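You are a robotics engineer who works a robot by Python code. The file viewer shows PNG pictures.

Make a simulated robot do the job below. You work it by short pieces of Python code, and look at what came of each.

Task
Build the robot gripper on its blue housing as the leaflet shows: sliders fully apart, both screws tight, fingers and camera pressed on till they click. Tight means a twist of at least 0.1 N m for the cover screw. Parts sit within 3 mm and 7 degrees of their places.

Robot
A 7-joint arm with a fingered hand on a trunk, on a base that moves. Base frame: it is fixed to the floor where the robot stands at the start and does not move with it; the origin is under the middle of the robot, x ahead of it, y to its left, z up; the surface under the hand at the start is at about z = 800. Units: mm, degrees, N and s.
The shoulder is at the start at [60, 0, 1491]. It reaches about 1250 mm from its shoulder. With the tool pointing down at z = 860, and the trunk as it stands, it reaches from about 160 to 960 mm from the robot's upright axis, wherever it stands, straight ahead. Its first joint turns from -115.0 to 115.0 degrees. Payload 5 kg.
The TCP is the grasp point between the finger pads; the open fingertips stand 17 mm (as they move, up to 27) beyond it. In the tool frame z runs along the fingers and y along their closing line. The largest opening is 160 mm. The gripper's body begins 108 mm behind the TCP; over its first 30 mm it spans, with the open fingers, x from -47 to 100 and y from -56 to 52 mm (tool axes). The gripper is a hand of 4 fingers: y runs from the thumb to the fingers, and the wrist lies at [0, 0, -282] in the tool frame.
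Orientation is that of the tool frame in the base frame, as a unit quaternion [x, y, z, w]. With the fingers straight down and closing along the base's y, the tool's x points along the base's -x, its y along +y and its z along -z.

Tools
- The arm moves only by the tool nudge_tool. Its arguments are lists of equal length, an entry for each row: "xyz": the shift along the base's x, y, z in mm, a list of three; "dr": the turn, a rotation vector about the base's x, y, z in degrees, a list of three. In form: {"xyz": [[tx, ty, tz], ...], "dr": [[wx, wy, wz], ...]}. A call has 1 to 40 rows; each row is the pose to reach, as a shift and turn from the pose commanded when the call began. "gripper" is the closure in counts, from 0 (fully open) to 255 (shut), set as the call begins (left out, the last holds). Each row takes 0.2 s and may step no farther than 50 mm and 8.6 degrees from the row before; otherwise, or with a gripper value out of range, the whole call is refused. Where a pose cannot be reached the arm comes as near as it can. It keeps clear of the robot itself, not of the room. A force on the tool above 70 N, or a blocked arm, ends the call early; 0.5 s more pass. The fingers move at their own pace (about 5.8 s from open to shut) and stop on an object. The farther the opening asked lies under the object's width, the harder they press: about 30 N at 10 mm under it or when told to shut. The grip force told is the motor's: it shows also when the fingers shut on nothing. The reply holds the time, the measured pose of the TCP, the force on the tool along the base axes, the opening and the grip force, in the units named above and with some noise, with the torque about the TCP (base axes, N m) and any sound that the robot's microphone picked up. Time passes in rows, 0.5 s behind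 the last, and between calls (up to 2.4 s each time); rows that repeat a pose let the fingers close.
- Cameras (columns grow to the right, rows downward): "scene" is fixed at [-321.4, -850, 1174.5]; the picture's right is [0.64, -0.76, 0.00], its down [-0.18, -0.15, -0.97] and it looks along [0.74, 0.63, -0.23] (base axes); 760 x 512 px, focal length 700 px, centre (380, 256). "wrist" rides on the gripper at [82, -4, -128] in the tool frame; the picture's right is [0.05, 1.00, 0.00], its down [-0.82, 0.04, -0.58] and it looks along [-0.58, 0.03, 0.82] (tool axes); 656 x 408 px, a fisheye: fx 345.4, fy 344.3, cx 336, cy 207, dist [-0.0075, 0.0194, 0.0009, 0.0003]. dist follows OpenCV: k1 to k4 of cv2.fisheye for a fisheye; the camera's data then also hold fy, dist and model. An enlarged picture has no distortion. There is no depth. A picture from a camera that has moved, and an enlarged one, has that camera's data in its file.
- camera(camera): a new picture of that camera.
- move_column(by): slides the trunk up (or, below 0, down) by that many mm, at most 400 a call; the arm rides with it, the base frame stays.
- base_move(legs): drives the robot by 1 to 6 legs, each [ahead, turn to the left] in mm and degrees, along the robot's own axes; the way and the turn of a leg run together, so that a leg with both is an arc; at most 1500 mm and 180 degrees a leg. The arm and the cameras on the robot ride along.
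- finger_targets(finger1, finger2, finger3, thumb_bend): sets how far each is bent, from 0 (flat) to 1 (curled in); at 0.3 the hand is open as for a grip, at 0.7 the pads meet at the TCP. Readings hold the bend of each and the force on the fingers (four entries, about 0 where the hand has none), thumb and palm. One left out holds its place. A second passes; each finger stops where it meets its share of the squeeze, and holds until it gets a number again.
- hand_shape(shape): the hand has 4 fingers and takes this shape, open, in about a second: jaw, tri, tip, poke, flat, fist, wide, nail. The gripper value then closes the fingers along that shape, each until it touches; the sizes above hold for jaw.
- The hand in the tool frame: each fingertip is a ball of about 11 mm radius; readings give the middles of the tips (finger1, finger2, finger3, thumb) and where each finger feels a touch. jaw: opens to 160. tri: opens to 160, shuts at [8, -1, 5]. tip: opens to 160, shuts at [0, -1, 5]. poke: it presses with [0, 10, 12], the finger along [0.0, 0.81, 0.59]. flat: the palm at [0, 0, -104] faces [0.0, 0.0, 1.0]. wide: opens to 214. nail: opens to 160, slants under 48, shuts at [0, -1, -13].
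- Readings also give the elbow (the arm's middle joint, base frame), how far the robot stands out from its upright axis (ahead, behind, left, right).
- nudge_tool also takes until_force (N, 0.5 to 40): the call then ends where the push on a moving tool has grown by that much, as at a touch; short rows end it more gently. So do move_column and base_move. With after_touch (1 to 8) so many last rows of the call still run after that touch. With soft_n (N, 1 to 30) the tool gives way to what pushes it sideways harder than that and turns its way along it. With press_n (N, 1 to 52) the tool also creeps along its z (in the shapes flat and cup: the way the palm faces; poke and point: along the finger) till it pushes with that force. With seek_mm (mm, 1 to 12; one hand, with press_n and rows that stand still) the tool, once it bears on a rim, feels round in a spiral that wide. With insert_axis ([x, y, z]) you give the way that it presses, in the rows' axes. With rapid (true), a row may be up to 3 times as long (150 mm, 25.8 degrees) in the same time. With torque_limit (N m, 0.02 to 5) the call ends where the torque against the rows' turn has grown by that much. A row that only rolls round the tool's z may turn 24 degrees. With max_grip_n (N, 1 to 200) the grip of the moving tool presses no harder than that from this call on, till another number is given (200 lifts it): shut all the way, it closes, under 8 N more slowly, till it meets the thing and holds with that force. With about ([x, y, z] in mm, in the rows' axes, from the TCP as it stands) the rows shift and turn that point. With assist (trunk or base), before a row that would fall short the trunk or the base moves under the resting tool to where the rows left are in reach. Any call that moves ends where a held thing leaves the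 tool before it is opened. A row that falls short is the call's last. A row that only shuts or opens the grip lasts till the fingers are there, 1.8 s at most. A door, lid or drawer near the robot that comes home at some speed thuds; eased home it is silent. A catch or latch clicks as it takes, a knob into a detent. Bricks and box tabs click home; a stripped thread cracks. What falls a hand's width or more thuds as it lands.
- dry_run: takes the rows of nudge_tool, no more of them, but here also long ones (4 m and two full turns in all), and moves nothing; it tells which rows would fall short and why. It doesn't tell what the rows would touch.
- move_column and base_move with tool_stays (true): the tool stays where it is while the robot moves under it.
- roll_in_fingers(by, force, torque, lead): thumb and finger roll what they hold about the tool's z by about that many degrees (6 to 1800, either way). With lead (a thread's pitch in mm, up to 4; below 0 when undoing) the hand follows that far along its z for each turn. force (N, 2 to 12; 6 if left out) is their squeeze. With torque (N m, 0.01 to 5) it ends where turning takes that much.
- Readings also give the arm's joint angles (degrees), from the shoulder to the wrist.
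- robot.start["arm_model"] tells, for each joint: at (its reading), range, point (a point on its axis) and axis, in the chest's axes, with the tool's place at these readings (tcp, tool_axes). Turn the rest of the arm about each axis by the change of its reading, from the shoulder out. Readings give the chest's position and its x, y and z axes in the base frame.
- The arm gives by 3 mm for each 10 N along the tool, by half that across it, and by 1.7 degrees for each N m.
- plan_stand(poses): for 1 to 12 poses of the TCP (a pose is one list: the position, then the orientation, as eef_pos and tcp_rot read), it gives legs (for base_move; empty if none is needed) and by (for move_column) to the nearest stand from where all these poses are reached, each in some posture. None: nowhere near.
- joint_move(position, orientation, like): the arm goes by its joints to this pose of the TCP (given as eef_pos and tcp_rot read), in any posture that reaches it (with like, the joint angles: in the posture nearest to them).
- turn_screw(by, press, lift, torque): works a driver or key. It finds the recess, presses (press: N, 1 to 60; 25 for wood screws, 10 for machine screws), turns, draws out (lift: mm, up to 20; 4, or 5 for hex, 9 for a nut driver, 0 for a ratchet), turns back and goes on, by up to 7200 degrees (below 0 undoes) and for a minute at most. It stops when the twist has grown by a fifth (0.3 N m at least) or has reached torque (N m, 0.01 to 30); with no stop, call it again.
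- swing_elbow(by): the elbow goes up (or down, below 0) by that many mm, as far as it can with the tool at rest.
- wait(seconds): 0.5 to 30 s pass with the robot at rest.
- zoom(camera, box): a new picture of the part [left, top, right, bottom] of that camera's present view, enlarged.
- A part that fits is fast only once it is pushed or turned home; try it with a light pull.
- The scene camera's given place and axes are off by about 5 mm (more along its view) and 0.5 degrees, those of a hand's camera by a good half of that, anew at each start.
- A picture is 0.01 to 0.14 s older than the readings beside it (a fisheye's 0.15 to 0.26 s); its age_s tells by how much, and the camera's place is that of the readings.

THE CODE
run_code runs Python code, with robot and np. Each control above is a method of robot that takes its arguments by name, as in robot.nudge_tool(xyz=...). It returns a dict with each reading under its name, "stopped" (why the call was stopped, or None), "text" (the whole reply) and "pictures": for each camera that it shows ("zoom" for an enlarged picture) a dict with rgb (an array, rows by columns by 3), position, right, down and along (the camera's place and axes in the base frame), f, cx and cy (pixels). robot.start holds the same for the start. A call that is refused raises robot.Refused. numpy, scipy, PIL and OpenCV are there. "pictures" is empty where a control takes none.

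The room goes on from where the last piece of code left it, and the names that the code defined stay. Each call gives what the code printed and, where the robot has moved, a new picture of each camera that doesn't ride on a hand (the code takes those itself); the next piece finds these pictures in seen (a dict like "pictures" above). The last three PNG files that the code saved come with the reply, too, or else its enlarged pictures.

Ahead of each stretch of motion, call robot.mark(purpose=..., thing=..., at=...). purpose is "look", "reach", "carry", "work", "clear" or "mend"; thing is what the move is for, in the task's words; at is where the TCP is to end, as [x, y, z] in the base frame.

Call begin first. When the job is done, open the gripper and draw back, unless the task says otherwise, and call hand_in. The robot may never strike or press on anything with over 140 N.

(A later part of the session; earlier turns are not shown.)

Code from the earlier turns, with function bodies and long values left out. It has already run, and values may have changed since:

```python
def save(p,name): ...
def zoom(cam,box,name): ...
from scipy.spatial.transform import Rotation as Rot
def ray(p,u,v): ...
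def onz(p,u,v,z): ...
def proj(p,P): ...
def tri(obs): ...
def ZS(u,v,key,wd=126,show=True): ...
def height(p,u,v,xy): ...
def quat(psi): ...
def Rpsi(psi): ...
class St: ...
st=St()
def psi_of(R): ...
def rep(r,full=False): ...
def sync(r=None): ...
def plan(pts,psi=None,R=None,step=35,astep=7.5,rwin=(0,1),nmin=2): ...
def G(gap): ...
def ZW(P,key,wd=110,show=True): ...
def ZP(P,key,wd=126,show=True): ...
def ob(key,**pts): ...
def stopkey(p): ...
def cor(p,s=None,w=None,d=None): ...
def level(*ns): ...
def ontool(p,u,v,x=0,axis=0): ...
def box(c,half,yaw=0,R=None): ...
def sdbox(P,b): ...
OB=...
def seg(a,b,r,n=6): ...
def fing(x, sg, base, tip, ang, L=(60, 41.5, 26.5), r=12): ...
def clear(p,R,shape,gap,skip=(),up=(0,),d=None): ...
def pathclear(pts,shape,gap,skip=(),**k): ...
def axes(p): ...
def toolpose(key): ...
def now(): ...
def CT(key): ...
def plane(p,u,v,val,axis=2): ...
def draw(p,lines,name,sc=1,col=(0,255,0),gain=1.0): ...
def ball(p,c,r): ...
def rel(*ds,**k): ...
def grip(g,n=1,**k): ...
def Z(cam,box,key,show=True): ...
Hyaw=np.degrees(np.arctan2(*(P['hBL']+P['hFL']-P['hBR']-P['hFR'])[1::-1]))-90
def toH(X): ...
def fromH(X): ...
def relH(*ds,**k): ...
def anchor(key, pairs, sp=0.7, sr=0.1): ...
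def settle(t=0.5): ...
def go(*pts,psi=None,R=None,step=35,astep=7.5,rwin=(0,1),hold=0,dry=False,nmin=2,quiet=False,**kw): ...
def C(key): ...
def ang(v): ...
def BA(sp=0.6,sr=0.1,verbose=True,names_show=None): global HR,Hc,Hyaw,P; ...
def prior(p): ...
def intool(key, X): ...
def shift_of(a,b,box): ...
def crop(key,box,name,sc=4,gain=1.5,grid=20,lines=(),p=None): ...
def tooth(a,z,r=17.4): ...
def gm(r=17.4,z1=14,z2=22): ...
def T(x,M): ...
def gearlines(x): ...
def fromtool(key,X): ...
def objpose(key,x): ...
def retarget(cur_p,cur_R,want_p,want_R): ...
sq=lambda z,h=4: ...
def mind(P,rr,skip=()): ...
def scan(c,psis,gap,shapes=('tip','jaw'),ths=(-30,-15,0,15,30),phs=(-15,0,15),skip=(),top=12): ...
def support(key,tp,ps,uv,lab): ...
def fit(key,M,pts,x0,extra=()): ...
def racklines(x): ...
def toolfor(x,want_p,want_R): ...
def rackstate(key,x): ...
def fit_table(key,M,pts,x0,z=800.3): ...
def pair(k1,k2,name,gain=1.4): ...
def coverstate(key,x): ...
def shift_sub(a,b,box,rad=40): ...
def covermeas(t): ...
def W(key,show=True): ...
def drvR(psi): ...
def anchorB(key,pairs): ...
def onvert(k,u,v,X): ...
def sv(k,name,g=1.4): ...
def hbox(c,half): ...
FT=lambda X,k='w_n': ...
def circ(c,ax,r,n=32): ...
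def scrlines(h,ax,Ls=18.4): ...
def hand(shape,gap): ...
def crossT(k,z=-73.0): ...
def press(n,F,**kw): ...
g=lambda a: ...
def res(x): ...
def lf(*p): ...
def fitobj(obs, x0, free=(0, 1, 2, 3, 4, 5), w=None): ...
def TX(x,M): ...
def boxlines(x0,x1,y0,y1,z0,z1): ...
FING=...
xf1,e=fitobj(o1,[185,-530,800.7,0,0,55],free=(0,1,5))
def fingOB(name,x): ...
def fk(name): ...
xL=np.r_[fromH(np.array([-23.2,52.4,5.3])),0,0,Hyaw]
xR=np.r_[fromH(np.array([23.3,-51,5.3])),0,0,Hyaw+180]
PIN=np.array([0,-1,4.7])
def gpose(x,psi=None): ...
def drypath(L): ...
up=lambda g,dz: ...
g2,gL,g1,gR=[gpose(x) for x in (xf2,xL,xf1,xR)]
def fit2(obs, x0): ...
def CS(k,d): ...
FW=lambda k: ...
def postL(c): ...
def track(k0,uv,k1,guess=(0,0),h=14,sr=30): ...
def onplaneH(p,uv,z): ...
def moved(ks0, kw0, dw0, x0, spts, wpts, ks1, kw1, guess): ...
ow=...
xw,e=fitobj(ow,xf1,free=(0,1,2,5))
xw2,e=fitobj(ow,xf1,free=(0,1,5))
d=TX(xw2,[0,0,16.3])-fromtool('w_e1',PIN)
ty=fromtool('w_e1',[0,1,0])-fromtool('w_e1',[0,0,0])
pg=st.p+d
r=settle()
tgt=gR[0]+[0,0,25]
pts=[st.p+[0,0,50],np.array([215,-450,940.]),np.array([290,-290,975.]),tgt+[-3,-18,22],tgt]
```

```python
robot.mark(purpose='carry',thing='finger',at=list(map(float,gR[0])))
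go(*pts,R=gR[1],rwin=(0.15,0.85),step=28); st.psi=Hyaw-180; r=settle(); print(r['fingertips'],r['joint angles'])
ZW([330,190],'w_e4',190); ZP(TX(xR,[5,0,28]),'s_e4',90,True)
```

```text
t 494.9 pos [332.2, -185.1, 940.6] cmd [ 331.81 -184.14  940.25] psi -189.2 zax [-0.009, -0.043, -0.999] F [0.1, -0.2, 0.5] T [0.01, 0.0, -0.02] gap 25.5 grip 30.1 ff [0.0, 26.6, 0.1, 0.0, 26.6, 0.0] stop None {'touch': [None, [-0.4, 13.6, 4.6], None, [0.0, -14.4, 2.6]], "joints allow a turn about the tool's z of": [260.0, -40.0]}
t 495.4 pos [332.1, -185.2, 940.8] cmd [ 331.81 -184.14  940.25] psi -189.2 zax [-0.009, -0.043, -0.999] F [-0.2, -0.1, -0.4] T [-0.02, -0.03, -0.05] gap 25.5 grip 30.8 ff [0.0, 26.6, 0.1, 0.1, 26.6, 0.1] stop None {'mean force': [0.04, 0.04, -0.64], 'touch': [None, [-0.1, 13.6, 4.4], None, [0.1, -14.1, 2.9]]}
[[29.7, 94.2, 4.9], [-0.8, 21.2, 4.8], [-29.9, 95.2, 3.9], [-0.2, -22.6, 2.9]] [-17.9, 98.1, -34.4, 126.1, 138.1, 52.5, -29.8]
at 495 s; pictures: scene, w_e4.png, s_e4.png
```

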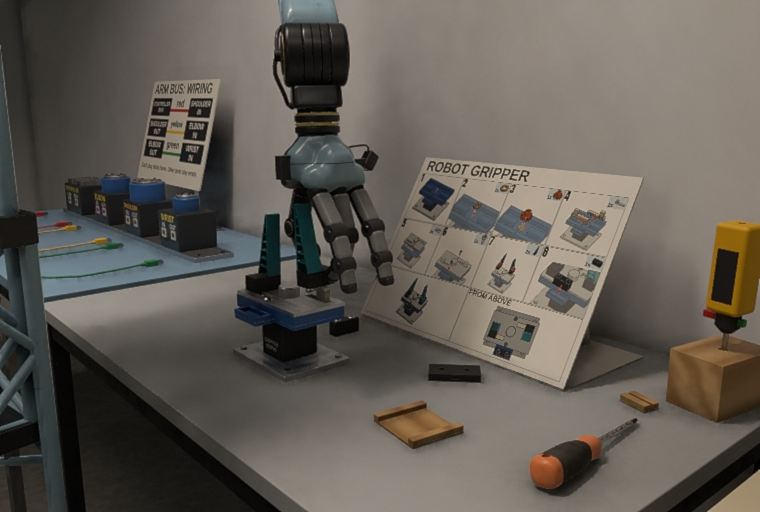

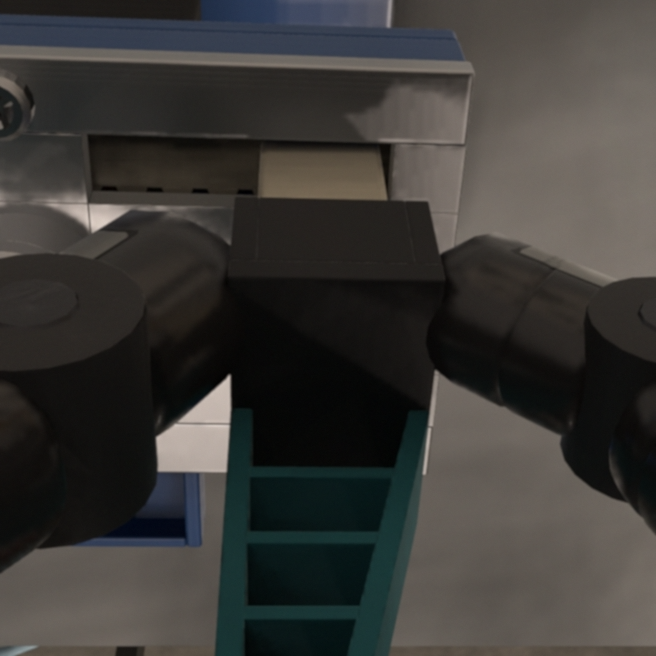

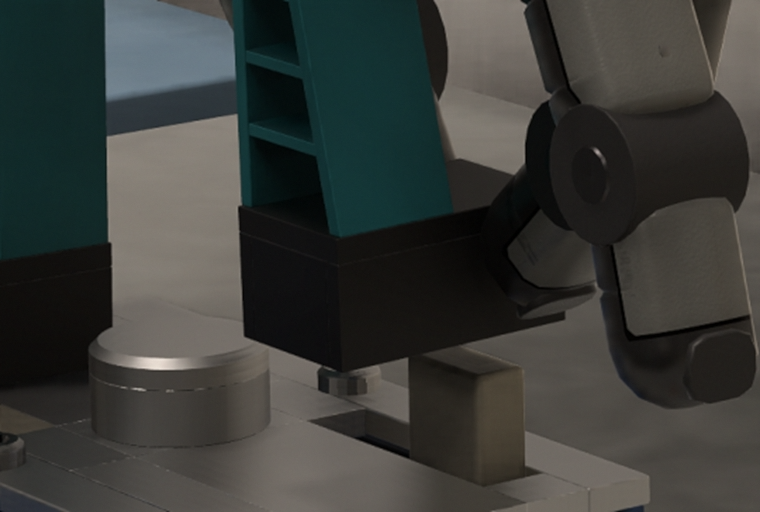

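```python
k='w_e4'
o=[(k,(234,197),(-9,-14,0)),(k,(428,202),(-9,14,0)),(k,(228,277),(-9,-14,22)),(k,(445,280),(-9,14,22)),(k,(231,409),(12,-14,22)),(k,(428,411),(12,14,22))]
o+=[('s_e4',(245,336),(34,-14,0)),('s_e4',(342,371),(34,14,0)),('s_e4',(565,319),(-9,14,0)),('s_e4',(239,207),(34,-14,22)),('s_e4',(338,238),(34,14,22)),('s_e4',(452,212),(12,14,22)),('s_e4',(457,158),(-9,-14,22))]
x,dw,e=fit2(o,xR+[0,0,27,0,0,0]); print(x,dw,e,toH(x[:3]))
L=[TX(x,l) for l in FING[:6]]+postL((23.3,-51))
crop('s_e4',[220,190,600,512],'c1.png',3,2.0,lines=L); crop('w_e4',[200,110,480,430],'c2.png',3,2.0,lines=L,p=CS('w_e4',dw))
```

```text
[ 331.75 -184.29  920.58   -0.06    1.53  170.71] [-0.38  0.18  0.2 ] [ 0.3 -0.2  0.3  0.1 -0.6  0.6  0.1  2.5 -1.6 -2.1  1.5 -1.1  0.   0.4  2.1  1.1 -2.2  0.9 -0.3 -2.3  0.2 -0.3  0.3  0.4 -0.1 -0.1 -0.3  0.1  0.1] [ 23.26 -51.91  30.88]
at 495 s; pictures: c1.png, c2.png
```

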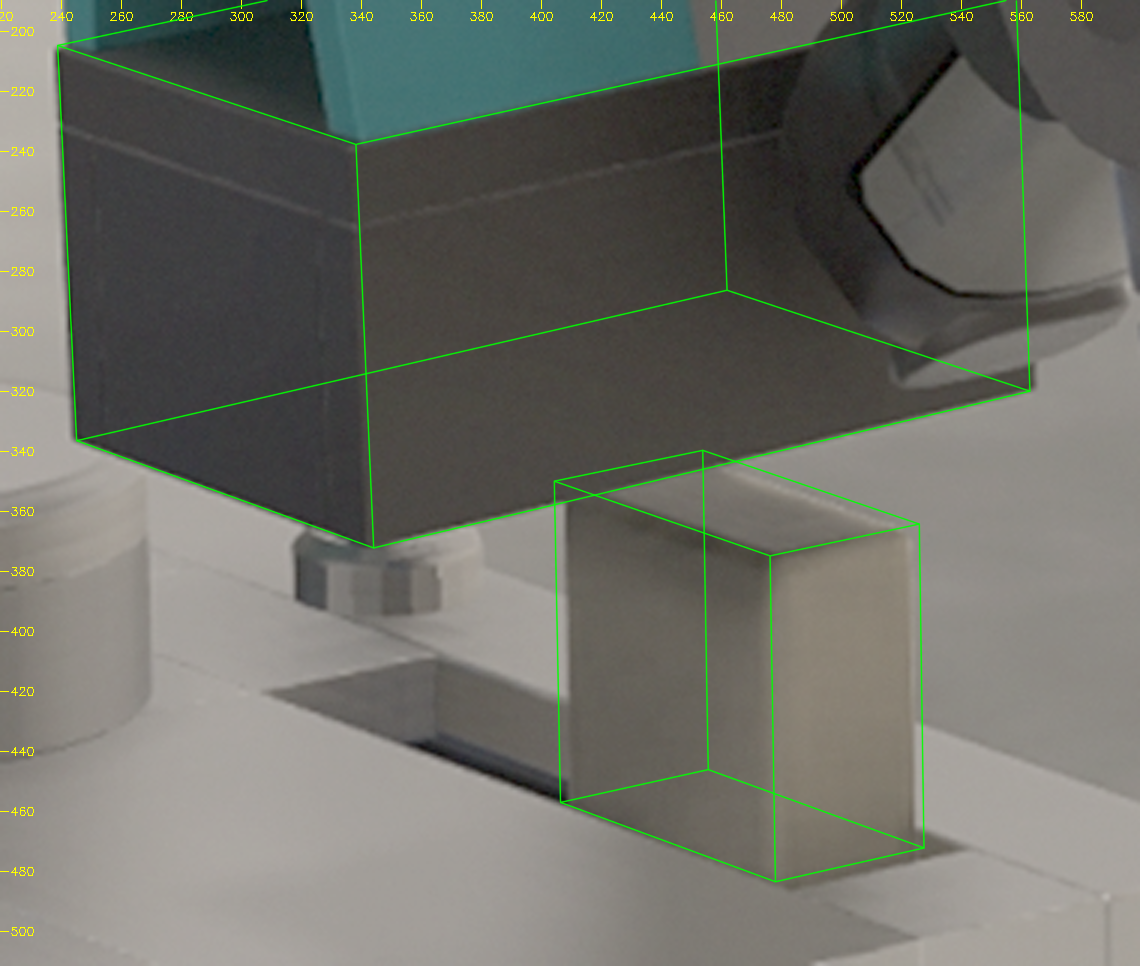

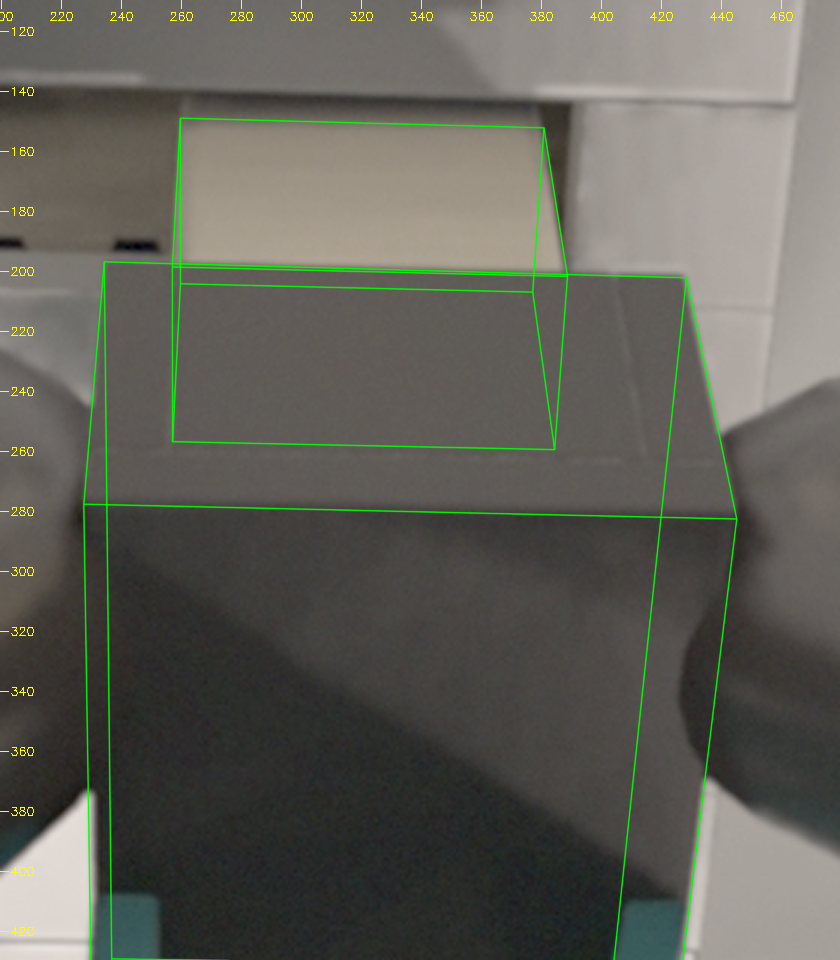

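```python
x_e4,dw_e4=x.copy(),dw.copy()
yv=Rot.from_euler('xyz',x[3:],degrees=True).apply([0,1,0]); Rn=Rot.from_rotvec(-1.1*yv,degrees=True)*st.R
dH=fromH(np.array([0.45,0.7,-6.4]))-fromH(np.zeros(3))
go(st.p+dH,R=Rn,step=2.2); settle()
ZW([330,190],'w_e5',190); ZP(TX(xR,[5,0,28]),'s_e5',90,True)
o2=[]
for k,uv,m in o:
    if k=='w_e4': o2.append(('w_e5',uv,m))
    else:
        X=TX(x_e4,m); a=proj(C(k),X)[0]; uv2,sc=track(k,uv,'s_e5',proj(C(k),X+dH)[0]-a,h=9,sr=12); print(m,np.round(uv2,1),sc)
        if sc>0.85: o2.append(('s_e5',uv2,m))
x,dw,e=fit2(o2,x_e4); print(x,dw,e,toH(x[:3]))
L=[TX(x,l) for l in FING[:6]]+postL((23.3,-51))
crop('s_e5',[220,190,600,512],'c1.png',3,2.0,lines=L); crop('w_e5',[200,110,480,430],'c2.png',3,2.0,lines=L,p=CS('w_e5',dw))
```

```text
t 496.7 pos [332.1, -183.5, 933.2] cmd [ 332.36 -183.52  933.85] psi -189.0 zax [-0.034, -0.043, -0.998] F [-0.5, -0.6, -0.7] T [0.02, 0.0, 0.03] gap 25.5 grip 30.0 ff [0.0, 26.6, 0.0, 0.0, 26.7, 0.0] stop None {'touch': [None, [-0.7, 13.8, 4.9], None, [0.1, -14.1, 2.7]], "joints allow a turn about the tool's z of": [250.0, -40.0]}
t 497.2 pos [332.2, -184.8, 932.6] cmd [ 332.36 -183.52  933.85] psi -189.0 zax [-0.032, -0.048, -0.998] F [0.5, -0.5, -0.9] T [0.01, 0.01, -0.01] gap 25.5 grip 30.1 ff [0.1, 26.6, 0.0, 0.0, 26.6, 0.0] stop None {'mean force': [-0.14, 0.15, 0.0], 'touch': [None, [0.0, 13.9, 5.5], None, [0.2, -13.8, 4.0]]}
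(34, -14, 0) [238.7 371.3] 0.98
(34, 14, 0) [334.8 405.7] 0.81
(-9, 14, 0) [558.7 358.3] 0.99
(34, -14, 22) [234.7 242.1] 1.0
(34, 14, 22) [333.7 273.2] 0.98
(12, 14, 22) [447.6 248.9] 0.99
(-9, -14, 22) [452.6 197.7] 0.99
[ 331.31 -183.23  913.96    0.32    0.46  170.89] [-0.74  0.32  0.72] [ 0.2 -0.1  0.3 -0.2 -0.7  0.9 -0.   2.4 -1.4 -1.9  1.7 -1.2  0.8  1.1 -1.9  0.7  0.1 -1.7  0.7 -0.3  0.6  0.6 -0.2 -0.4 -0.5  0.2  0.5] [ 22.66 -50.93  24.26]
at 497 s; pictures: scene, s_e5.png, c1.png, c2.png
```

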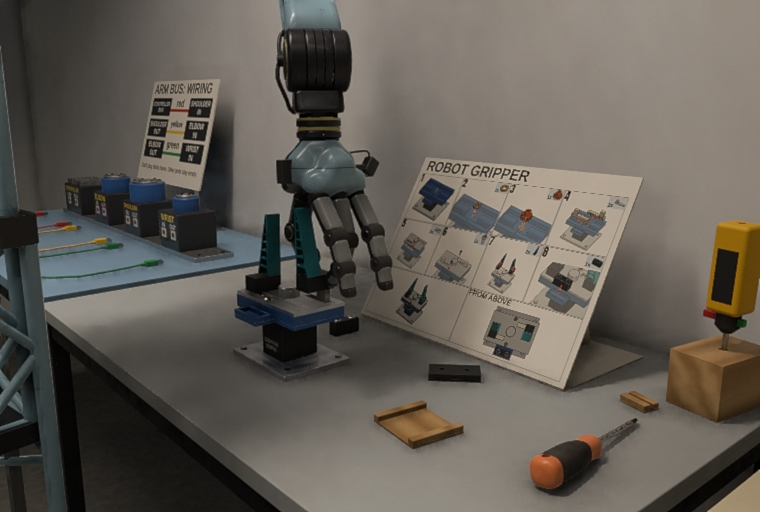

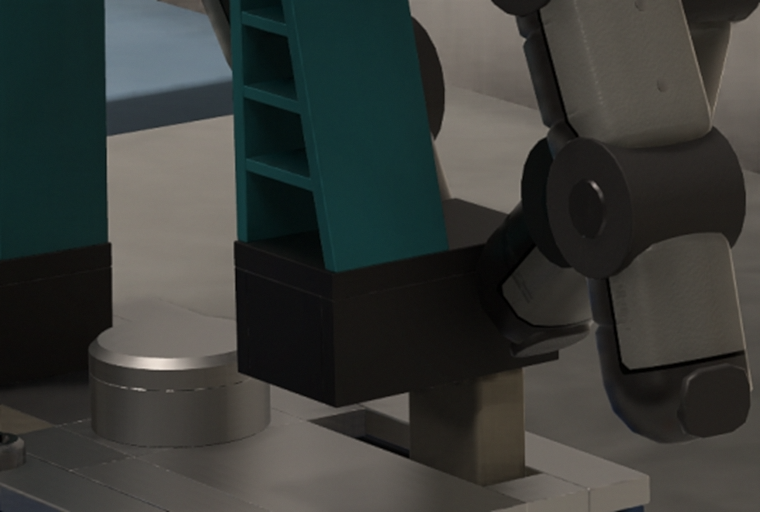

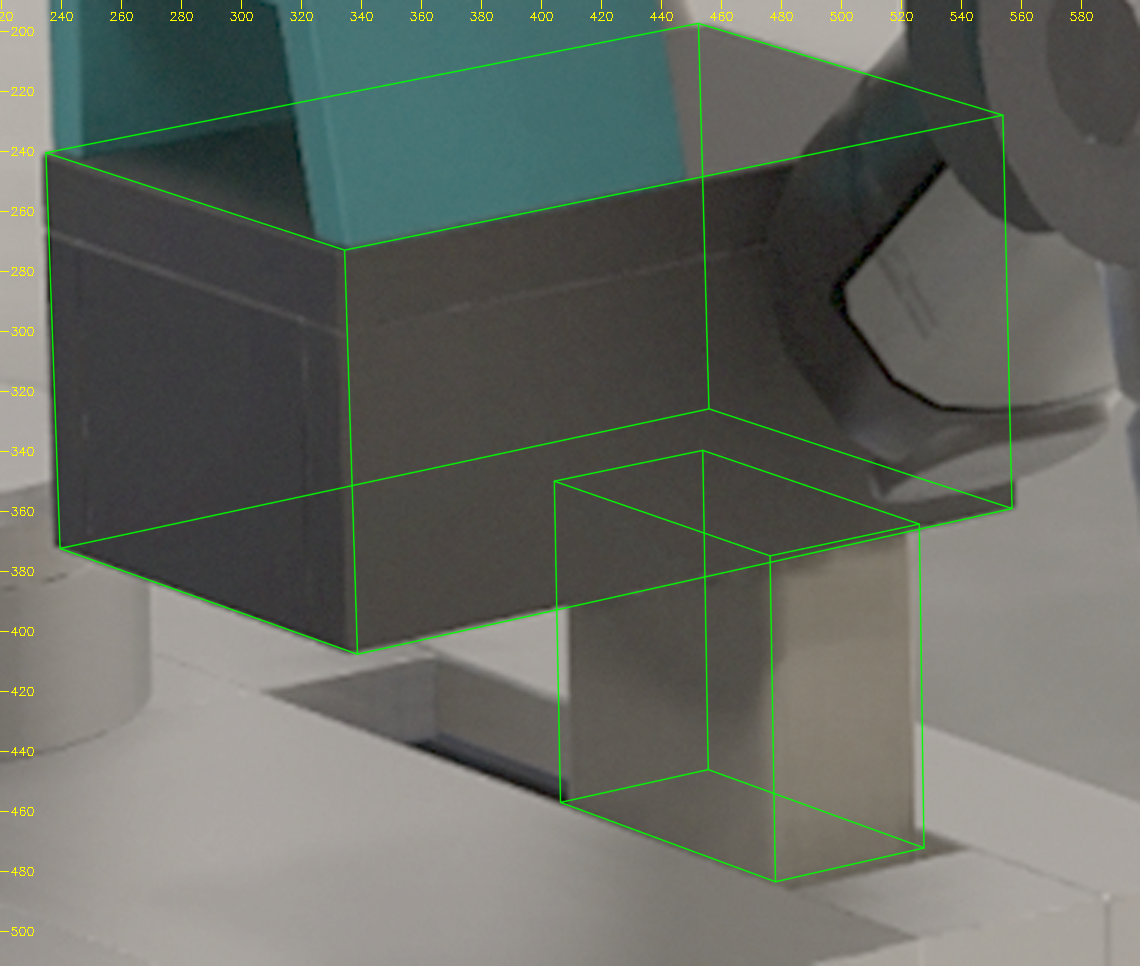

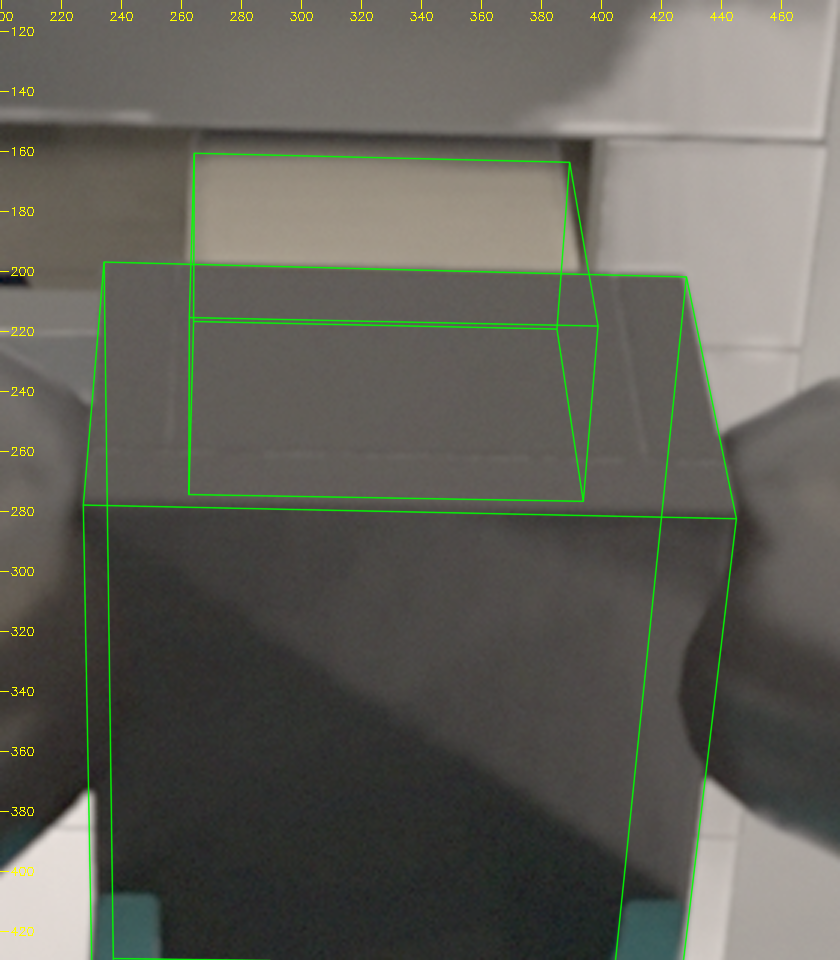

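```python
dH=fromH(np.array([0.6,0,0]))-fromH(np.zeros(3))
rel(dH+[0,0,-0.3],nmin=1,quiet=True)
r=rel([0,0,-21],step=2,until_force=6); settle()
ZW([330,190],'w_e6',190); ZP(TX(xR,[5,0,20]),'s_e6',90,True)
```

```text
t 501.0 pos [333.7, -184.6, 914.8] cmd [ 332.95 -183.61  914.81] psi -189.0 zax [-0.032, -0.044, -0.999] F [-0.9, -0.1, 1.3] T [-0.01, 0.02, -0.01] gap 25.5 grip 30.1 ff [0.1, 27.2, 0.1, 0.0, 27.0, 0.1] stop stopped in row 13: the force on the tool changed by as much as was asked; the commanded pose now lies on the row's line, as far along as the tool got {'touch': [None, [0.1, 13.8, 5.6], None, [-0.1, -13.5, 2.9]], "joints allow a turn about the tool's z of": [250.0, -30.0], 'heard': 'snap', 'stopped in row 13': "the force on the tool changed by as much as was asked; the commanded pose now lies on the row's line, as far along as the tool got"}
t 501.5 pos [333.7, -184.6, 914.8] cmd [ 332.95 -183.61  914.81] psi -189.0 zax [-0.032, -0.044, -0.999] F [-1.5, -0.2, 0.7] T [0.02, 0.03, 0.01] gap 25.5 grip 30.0 ff [0.1, 27.2, 0.1, 0.0, 27.0, 0.1] stop None {'mean force': [-0.67, -0.06, 1.69], 'touch': [None, [0.1, 14.4, 4.7], None, [-1.4, -14.3, 2.7]]}
at 502 s; pictures: scene, w_e6.png, s_e6.png
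```

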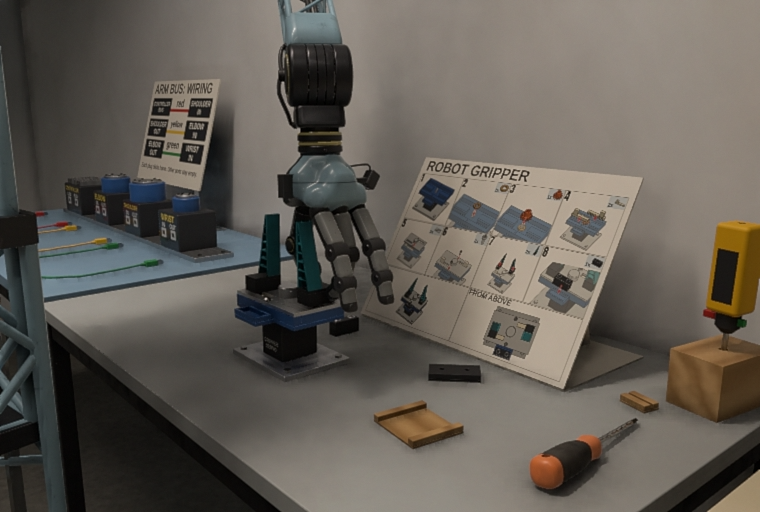

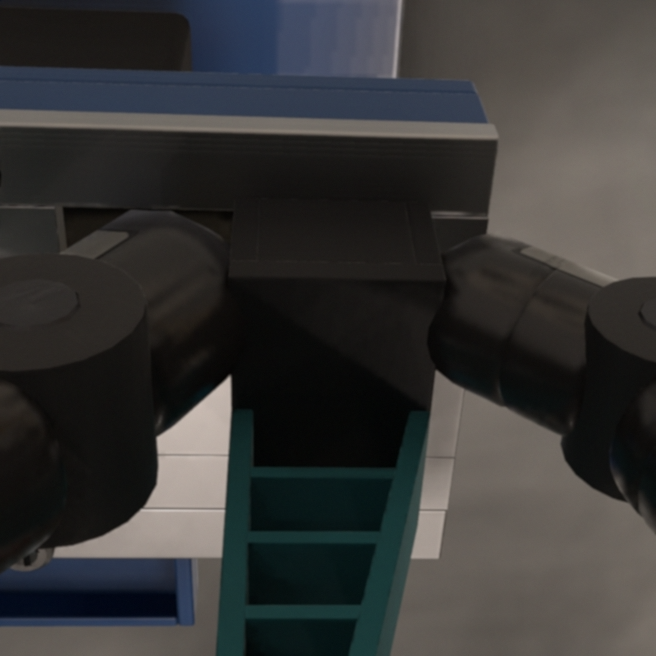

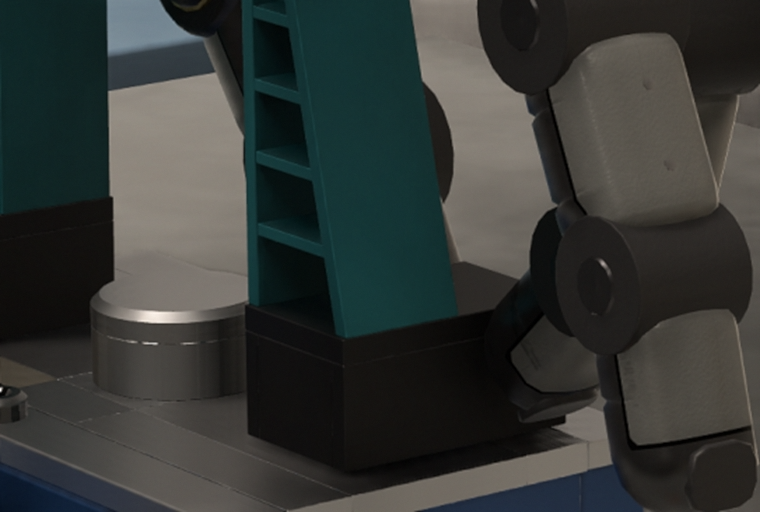

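```python
robot.mark(purpose='work',thing='finger',at=[332.6,-185.6,915.7])
r=rel([0,0,2.8],step=0.9,hold=3)
ZP(TX(xR,[5,0,20]),'s_e7',90,False); print(track('s_e6',(246,304),'s_e7',h=10,sr=12))
robot.mark(purpose='work',thing='slider',at=[332.6,-185.6,915.7])
vH=fromH(np.array([0,1.,0]))-fromH(np.zeros(3))
rel(-0.4*vH+[0,0,-1.9],nmin=2,hold=1)
r=rel(-2.6*vH,step=0.5,until_force=3); r=settle()
ZW([330,190],'w_e8',190); ZP(TX(xR,[5,0,20]),'s_e8',90,True); print(track('s_e6',(246,304),'s_e8',h=10,sr=14),track('s_e6',(112,198),'s_e8',h=10,sr=12),track('w_e6',(496,137),'w_e8',h=10,sr=24))
```

```text
t 503.4 pos [333.4, -184.3, 917.2] cmd [ 332.95 -183.61  917.61] psi -189.0 zax [-0.032, -0.044, -0.999] F [-2.2, 1.3, -5.9] T [0.0, 0.0, -0.03] gap 25.1 grip 29.8 ff [0.0, 25.6, 0.1, 0.0, 26.6, 0.0] stop None {'mean force': [-1.87, 1.4, -5.67], 'touch': [None, [0.9, 13.5, 4.7], None, [0.1, -14.3, 3.2]], "joints allow a turn about the tool's z of": [250.0, -30.0]}
((np.float32(245.242), np.float32(302.84753)), 0.92)
t 504.1 pos [334.0, -185.3, 916.0] cmd [ 332.89 -184.01  915.71] psi -189.0 zax [-0.032, -0.044, -0.999] F [-2.1, 0.8, 0.8] T [0.03, 0.01, 0.02] gap 25.1 grip 30.2 ff [0.1, 26.5, 0.1, 0.0, 26.9, 0.0] stop None {'touch': [None, [-0.2, 14.1, 5.2], None, [0.6, -14.1, 4.4]], "joints allow a turn about the tool's z of": [250.0, -30.0]}
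t 505.8 pos [333.6, -185.5, 916.3] cmd [ 332.68 -185.35  915.71] psi -189.0 zax [-0.032, -0.044, -0.999] F [-0.3, 1.4, 0.0] T [0.0, -0.03, 0.04] gap 25.1 grip 30.0 ff [0.1, 26.6, 0.1, 0.0, 27.7, 0.0] stop stopped in row 6: the force on the tool changed by as much as was asked; the commanded pose now lies on the row's line, as far along as the tool got {'touch': [None, [-0.4, 13.6, 4.7], None, [0.6, -13.7, 3.3]], "joints allow a turn about the tool's z of": [250.0, -30.0], 'stopped in row 6': "the force on the tool changed by as much as was asked; the commanded pose now lies on the row's line, as far along as the tool got"}
t 506.3 pos [333.5, -185.6, 916.3] cmd [ 332.68 -185.35  915.71] psi -189.0 zax [-0.032, -0.044, -0.999] F [-0.2, 1.8, 0.0] T [0.05, -0.02, 0.0] gap 25.1 grip 29.5 ff [0.1, 26.5, 0.1, 0.0, 27.7, 0.0] stop None {'mean force': [-0.44, 1.23, -0.25], 'touch': [None, [0.6, 14.4, 4.9], None, [0.3, -14.1, 4.2]]}
((np.float32(248.5752), np.float32(302.69885)), 0.98) ((np.float32(112.00244), np.float32(198.0043)), 1.0) ((np.float32(490.00366), np.float32(136.0202)), 1.0)
at 506 s; pictures: scene, w_e8.png, s_e8.png
```

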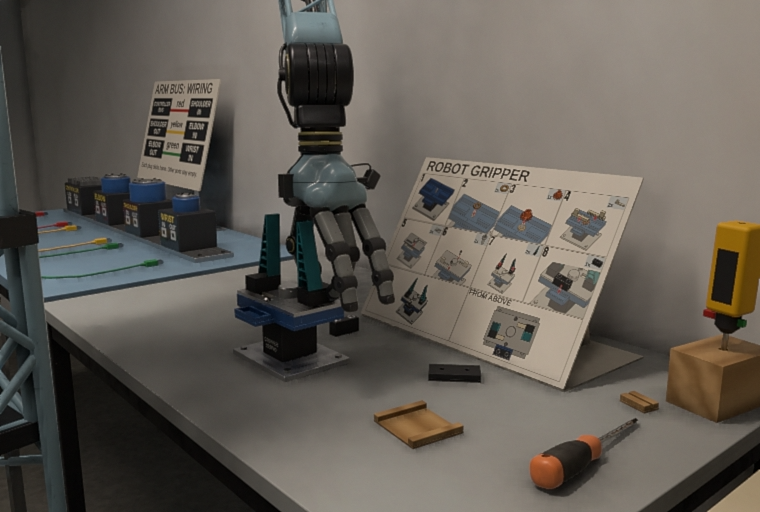

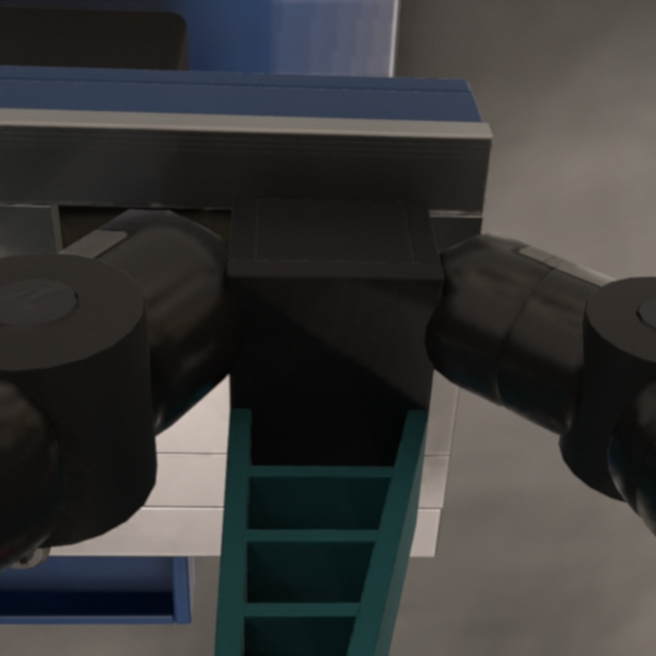

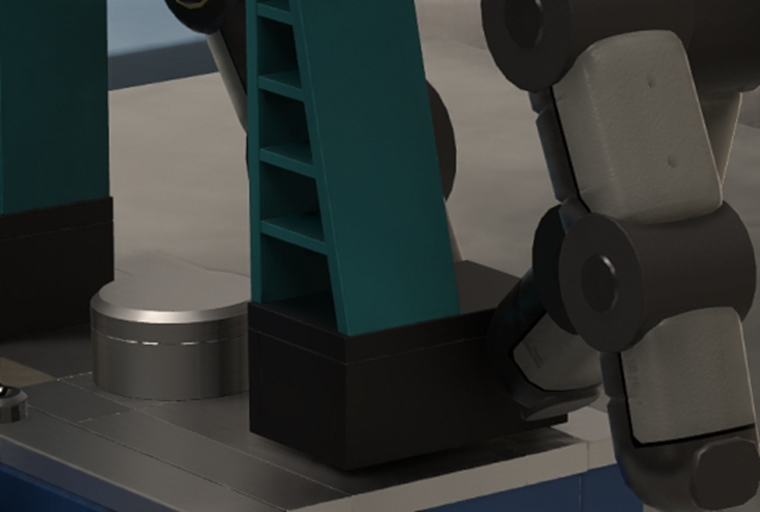

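```python
o2=[]
for k,uv,m in o:
    if k=='w_e4':
        o2.append(('w_e8',(uv[0]-1.5,uv[1]),m))
o2+=[('s_e8',(250,432),(34,-14,0)),('s_e8',(347,469),(34,14,0)),('s_e8',(568,422),(-9,14,0)),('s_e8',(248.5,302.5),(34,-14,22)),('s_e8',(347,336),(34,14,22)),('s_e8',(460,314),(12,14,22)),('s_e8',(464,260),(-9,-14,22))]
x,dw,e=fit2(o2,xR); print(x,dw,e,toH(x[:3])); xRn=x.copy()
cw=CS('w_e8',dw); print('cover corner',toH(onplaneH(cw,(491,137),5)),'rim',toH(onplaneH(cw,(481,123),0)),'slot end',toH(onplaneH(cw,(57,205),5)))
o3=[('w_d8',(237,197),(-9,-14,0)),('w_d8',(428,201),(-9,14,0)),('w_d8',(231,274),(-9,-14,22)),('w_d8',(444,277),(-9,14,22)),('w_d8',(233,407),(12,-14,22)),('w_d8',(430,409),(12,14,22)),
    ('s_e2',(221.5,295),(-9,14,22)),('s_e2',(223.5,360),(-9,14,0)),('s_e2',(380,291.5),(34,-14,22)),('s_e2',(374,20),(34,-14,112)),('s_e2',(315,26),(12,-14,112)),('s_e2',(322,300),(12,-14,22)),('s_e8',(112,197),(34,-14,22))]
x,dw,e=fit2(o3,xL); print(x,dw,e,toH(x[:3])); xLn=x.copy()
cw=CS('w_d8',dw); print('cover corner',toH(onplaneH(cw,(496,141),5)),'rim',toH(onplaneH(cw,(493,126),0)))
```

```text
[ 331.22 -185.21  895.78    0.09   -0.42  170.75] [-1.31  0.03  0.1 ] [ 0.2  0.7  0.1  1.  -0.6 -0.5  0.1  1.4 -1.6 -1.8  1.8 -0.8  0.9 -0.3  2.1  0.8 -2.5  0.6 -0.2 -1.2 -0.1  0.6 -0.2 -0.1 -0.  -0.5 -0.9  0.   0.1] [ 22.89 -52.9    6.07]
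cover corner [ 41.86 -75.26   5.  ] rim [ 41.76 -74.55   0.  ] slot end [ 29.62 -13.71   5.  ]
[303.21 -74.76 895.28  -0.09   0.52  -8.84] [ 0.09 -0.98  0.1 ] [-0.9  0.4  0.3  0.7 -1.2  1.   1.5  1.8 -0.7 -2.1  1.  -2.   0.  -0.1  0.3 -0.   0.1 -0.5 -0.2  0.2  0.   0.8  0.6  1.2 -0.5 -0.9  0.1 -0.7  0.1] [-22.13  51.77   5.57]
cover corner [-40.62  74.64   5.  ] rim [-40.8   74.94   0.  ]
at 506 s; pictures: none, as the robot has not moved
```

```python
robot.mark(purpose='clear',thing='finger',at=[395.0,-195.0,985.0])
grip(G(38))
fingOB('fR',xRn); fingOB('fL',xLn); OB.pop('post2')
ZP(fromH(np.array([-59,0,-10.])),'s_p1',60,True); ZP(np.array([449,-111,812.]),'s_p2',60,True); W('w_p3')
ZP(TX(xR,[5,0,20]),'s_e9',90,False); print(track('s_e8',(248,303),'s_e9',h=10,sr=14))
ZW(np.array([449,-111,815.]),'w_p4',100,False)
```

```text
t 507.8 pos [333.7, -185.8, 916.4] cmd [ 332.68 -185.35  915.71] psi -189.0 zax [-0.034, -0.047, -0.998] F [-0.2, -0.3, -0.4] T [0.01, -0.01, -0.01] gap 39.5 grip 0.0 ff [0.0, 0.0, 0.0, 0.1, 0.1, 0.0] stop None {'mean force': [-0.27, 0.39, 0.24], "joints allow a turn about the tool's z of": [250.0, -30.0]}
[[29.5, 123.0, -14.0], [0.1, 30.9, 5.7], [-30.2, 122.7, -12.4], [0.8, -31.7, 4.0]]
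((np.float32(241.43762), np.float32(304.8275)), 0.97)
at 508 s; pictures: scene, s_p1.png, s_p2.png, w_p3.png
```

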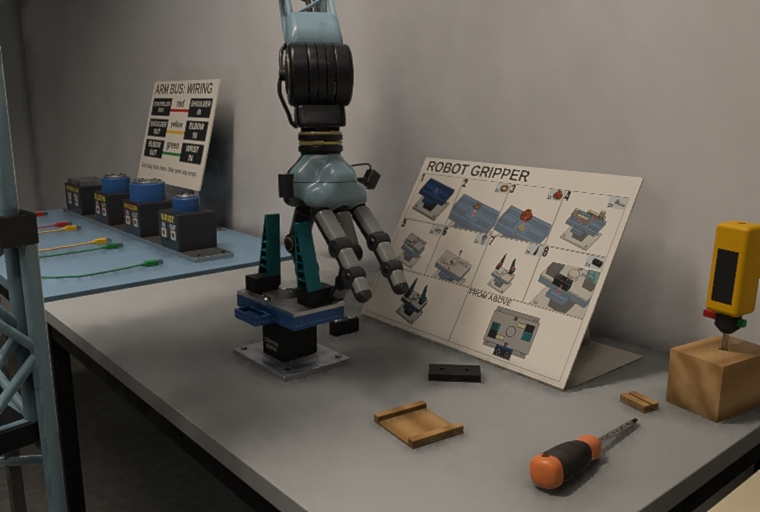

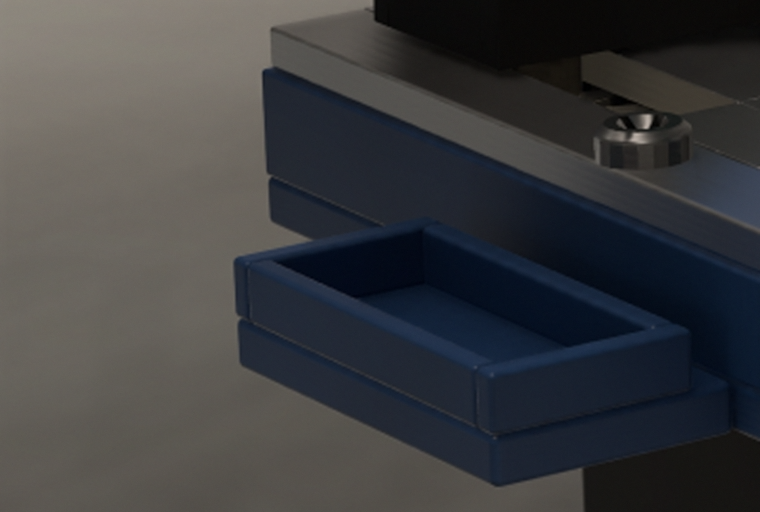

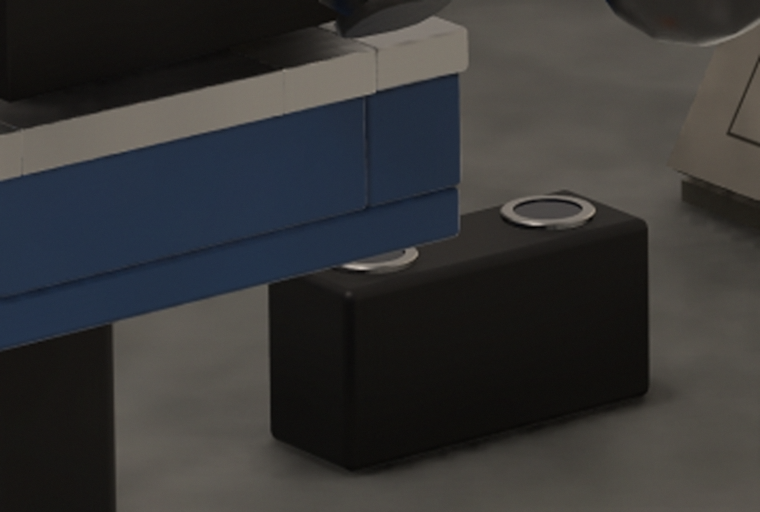

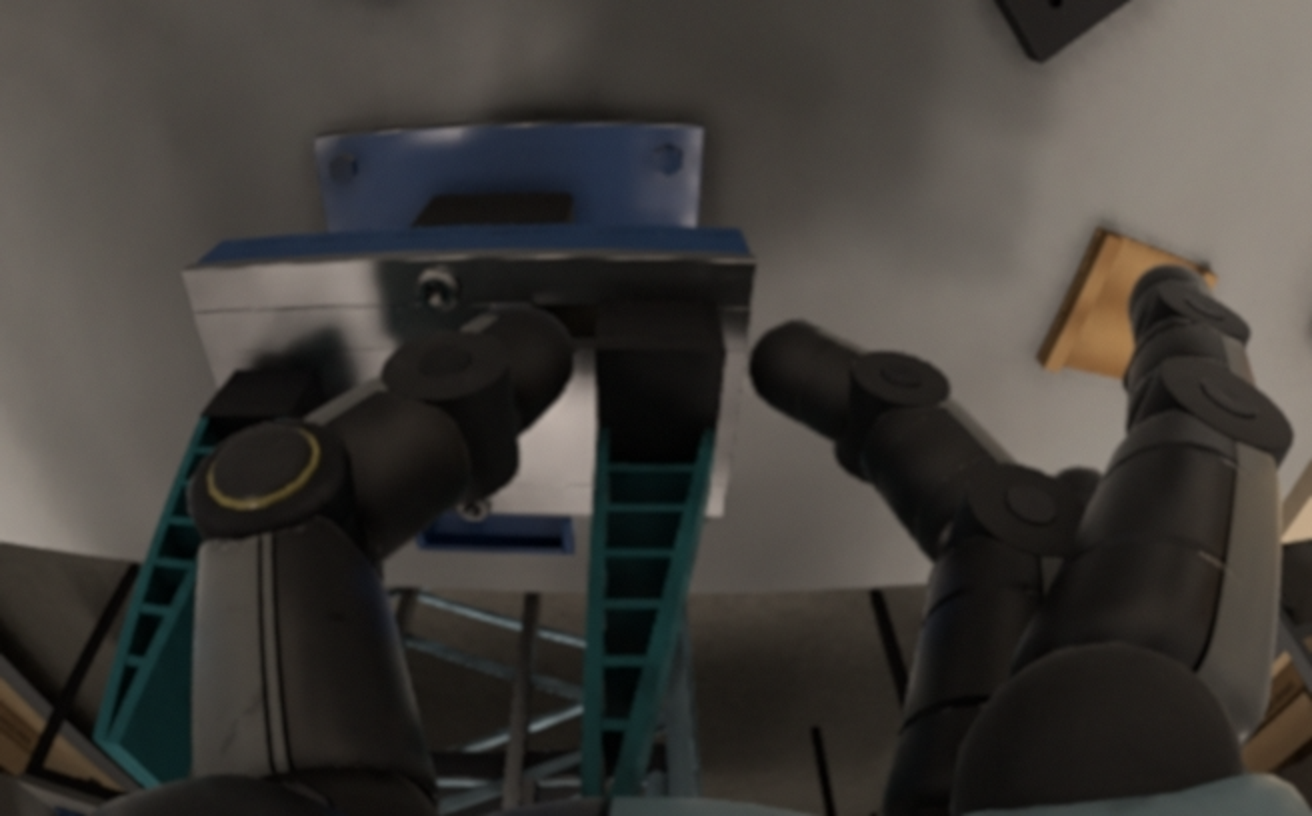

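```python
ZW([330,190],'w_e9',190); 
o4=[]
for k,uv,m in o2:
    k2=k.replace('e8','e9'); uv2,sc=track(k,uv,k2,h=7,sr=14); print(k2,m,np.round(np.array(uv2)-uv,1),sc)
    if sc>0.9: o4.append((k2,uv2,m))
x,dw,e=fit2(o4,xR); print(x,dw,e,toH(x[:3]))
CAMB=boxlines(-24,24,-9,9,0,24)
xc=np.array([449.45,-111.5,800.7,0,0,-9.4])
crop('s_p2',[240,160,680,500],'c1.png',2,2.2,lines=[TX(xc,l) for l in CAMB]+[TX(xc,circ([s*14,0,25],[0,0,1],6)) for s in (1,-1)])
PK=lambda uc,hu,hv,z0,z1:[[fromH(np.array(p,float)) for p in l] for l in boxlines(uc-hu,uc+hu,-hv,hv,z0,z1)]
crop('s_p1',[210,190,760,500],'c2.png',2,2.2,lines=PK(-59.4,9.4,24.4,-14,-6.3)+PK(-59.4,12.4,27.4,-14,-6.3))
```

```text
w_e9 (-9, -14, 0) [-2.4 11.8] 0.44
w_e9 (-9, 14, 0) [-3.   3.3] 0.91
w_e9 (-9, -14, 22) [2.8 9.2] 0.77
w_e9 (-9, 14, 22) [-14.    6.8] 0.67
w_e9 (12, -14, 22) [-2.8  6.1] 1.0
w_e9 (12, 14, 22) [-4.1  3.6] 1.0
s_e9 (34, -14, 0) [-2.2  7.7] 0.99
s_e9 (34, 14, 0) [-6.2  0.3] 0.73
s_e9 (-9, 14, 0) [14.  1.] 0.77
s_e9 (34, -14, 22) [-6.5  1.6] 0.95
s_e9 (34, 14, 22) [-6.3  7.9] 0.99
s_e9 (12, 14, 22) [-2.1  3. ] 0.98
s_e9 (-9, -14, 22) [-14.    2.2] 0.91
[ 330.97 -184.06  895.32    0.5     0.47  172.17] [-0.9   0.74 -0.36] [-2.2  1.2 -0.8 -0.6  2.9 -0.5 -1.5 -1.  -0.7  4.3  2.7 -1.9 -3.7 -0.5  3.4 -0.9 -0.6  0.5 -0.3] [ 22.46 -51.81   5.61]
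at 508 s; pictures: w_e9.png, c1.png, c2.png
```

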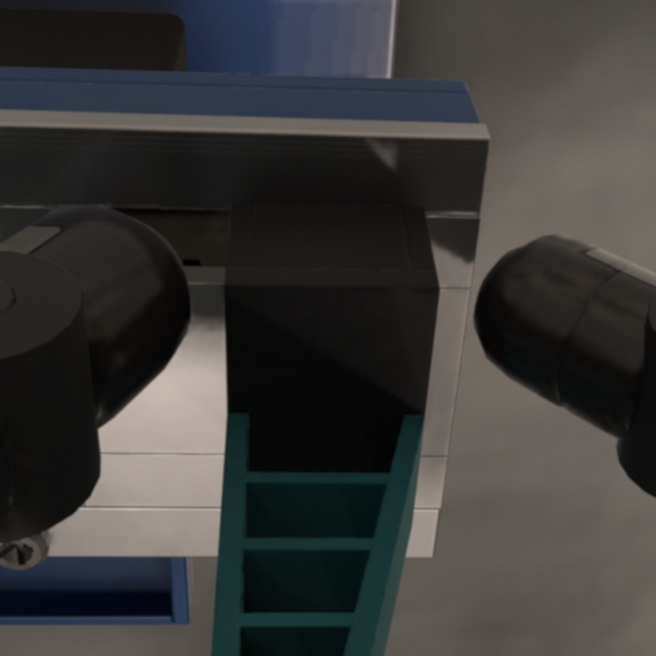

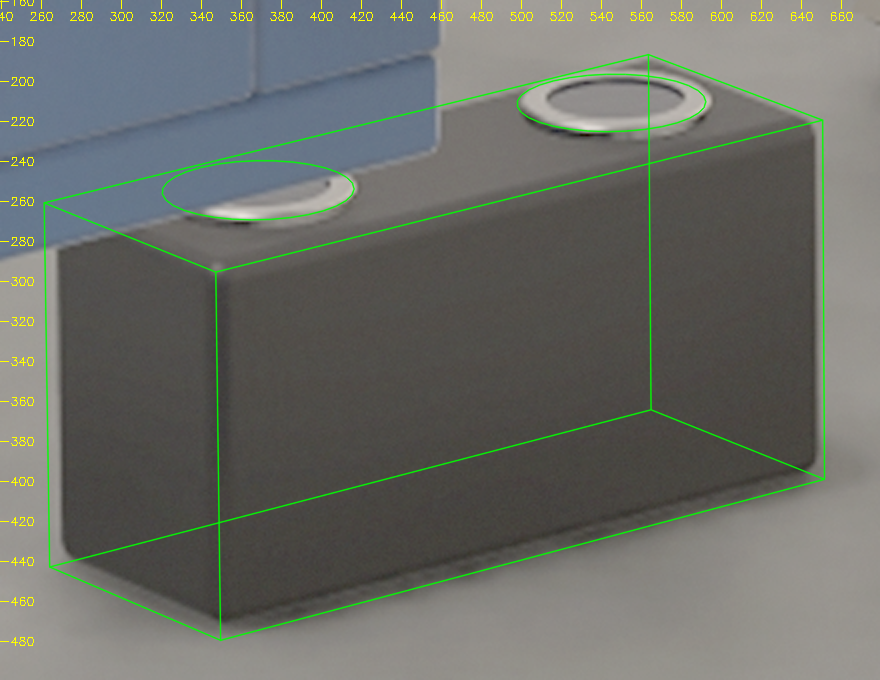

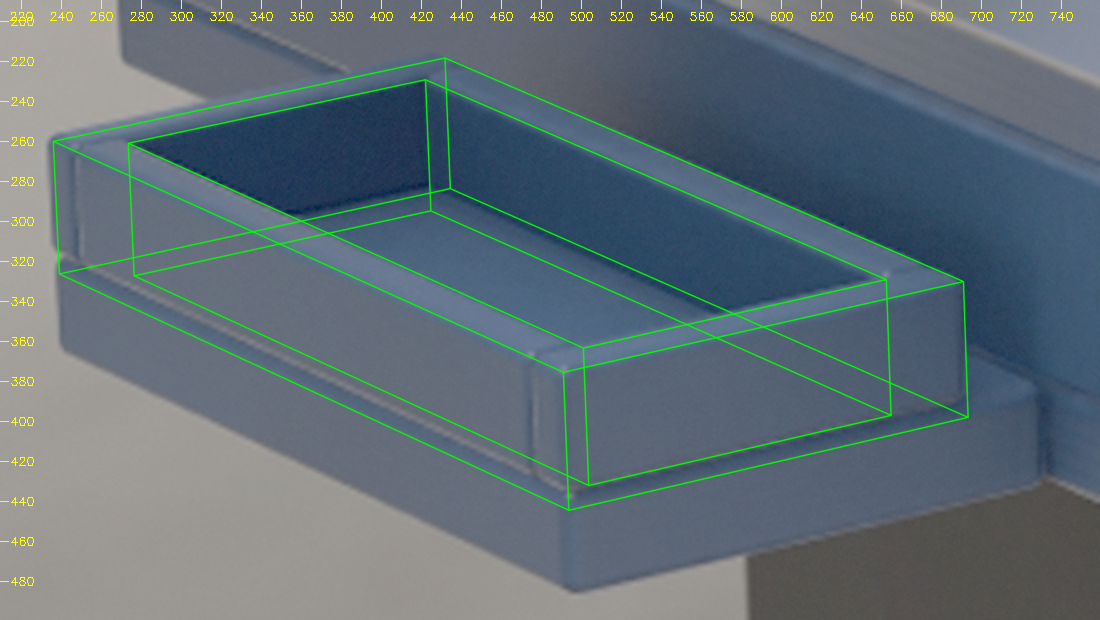

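```python
xc=np.array([449.6,-111.5,801.2,0,0,-9.4]); OB['cam']=box(TX(xc,[0,0,12]),[24,9,12],-9.4)
OB['pocket']=hbox([-57,0,-12.5],[15,27.4,6.5])
def cpose(c,psi,tau):
    R=Rpsi(psi)*Rot.from_euler('x',-2,degrees=True)*Rot.from_euler('y',tau,degrees=True); return np.array(c)+[0,0,18.5]-R.apply(PIN),R
cP=fromH(np.array([-59.4,0,-13.]))
for tau in (0,-6,-10,6,10):
    p,R=cpose(xc[:3],-279.4,tau); H=hand('jaw',62); low=((R.apply(H[:,:3])+p)[:,2]-H[:,3]).min()
    print('pick',tau,np.round(R.apply([0,0,-1]),2),clear(p,R,'jaw',62,skip=('cam',),up=(0,20,40,60,90,120,150)),round(low,1))
for psi,taus in ((Hyaw-360,(0,-6,-10)),(Hyaw-180,(0,6,10))):
    for tau in taus:
        p,R=cpose(cP,psi,tau); print('put',round(psi),tau,np.round(R.apply([0,0,-1]),2),clear(p,R,'tip',50,skip=('pocket',),up=(0,20,40,60,90)))
```

```text
pick 0 [ 0.03 -0.01  1.  ] [('housing', 5), ('scrB', 7), ('plate', 20), ('leaflet', 24)] 806.4
pick -6 [ 0.02 -0.11  0.99] [('housing', 5), ('scrB', 7), ('plate', 19), ('leaflet', 24)] 805.3
pick -10 [ 0.01 -0.18  0.98] [('housing', 5), ('scrB', 6), ('plate', 18), ('leaflet', 24)] 803.2
pick 6 [0.05 0.1  0.99] [('housing', 5), ('scrB', 10), ('plate', 19), ('leaflet', 24)] 805.3
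pick 10 [0.06 0.17 0.98] [('housing', 5), ('scrB', 13), ('plate', 18), ('leaflet', 24)] 803.2
put -369 0 [-0.01 -0.03  1.  ] [('housing', 5), ('fLb2', 6), ('fLb3', 6), ('fLb1', 8)]
put -369 -6 [-0.11 -0.02  0.99] [('housing', 5), ('fLb1', 14), ('fLbase', 15), ('fLb2', 15)]
put -369 -10 [-0.18 -0.01  0.98] [('housing', 5), ('fLbase', 16), ('fLb1', 18), ('fLb0', 19)]
put -189 0 [0.01 0.03 1.  ] [('housing', 5), ('fRb2', 5), ('fRb3', 5), ('fRb1', 6)]
put -189 6 [-0.1   0.05  0.99] [('housing', 5), ('fRb1', 13), ('fRb2', 13), ('fRb3', 14)]
put -189 10 [-0.17  0.06  0.98] [('housing', 5), ('fLbase', 16), ('fRb1', 17), ('fRb0', 18)]
at 508 s; pictures: none, as the robot has not moved
```

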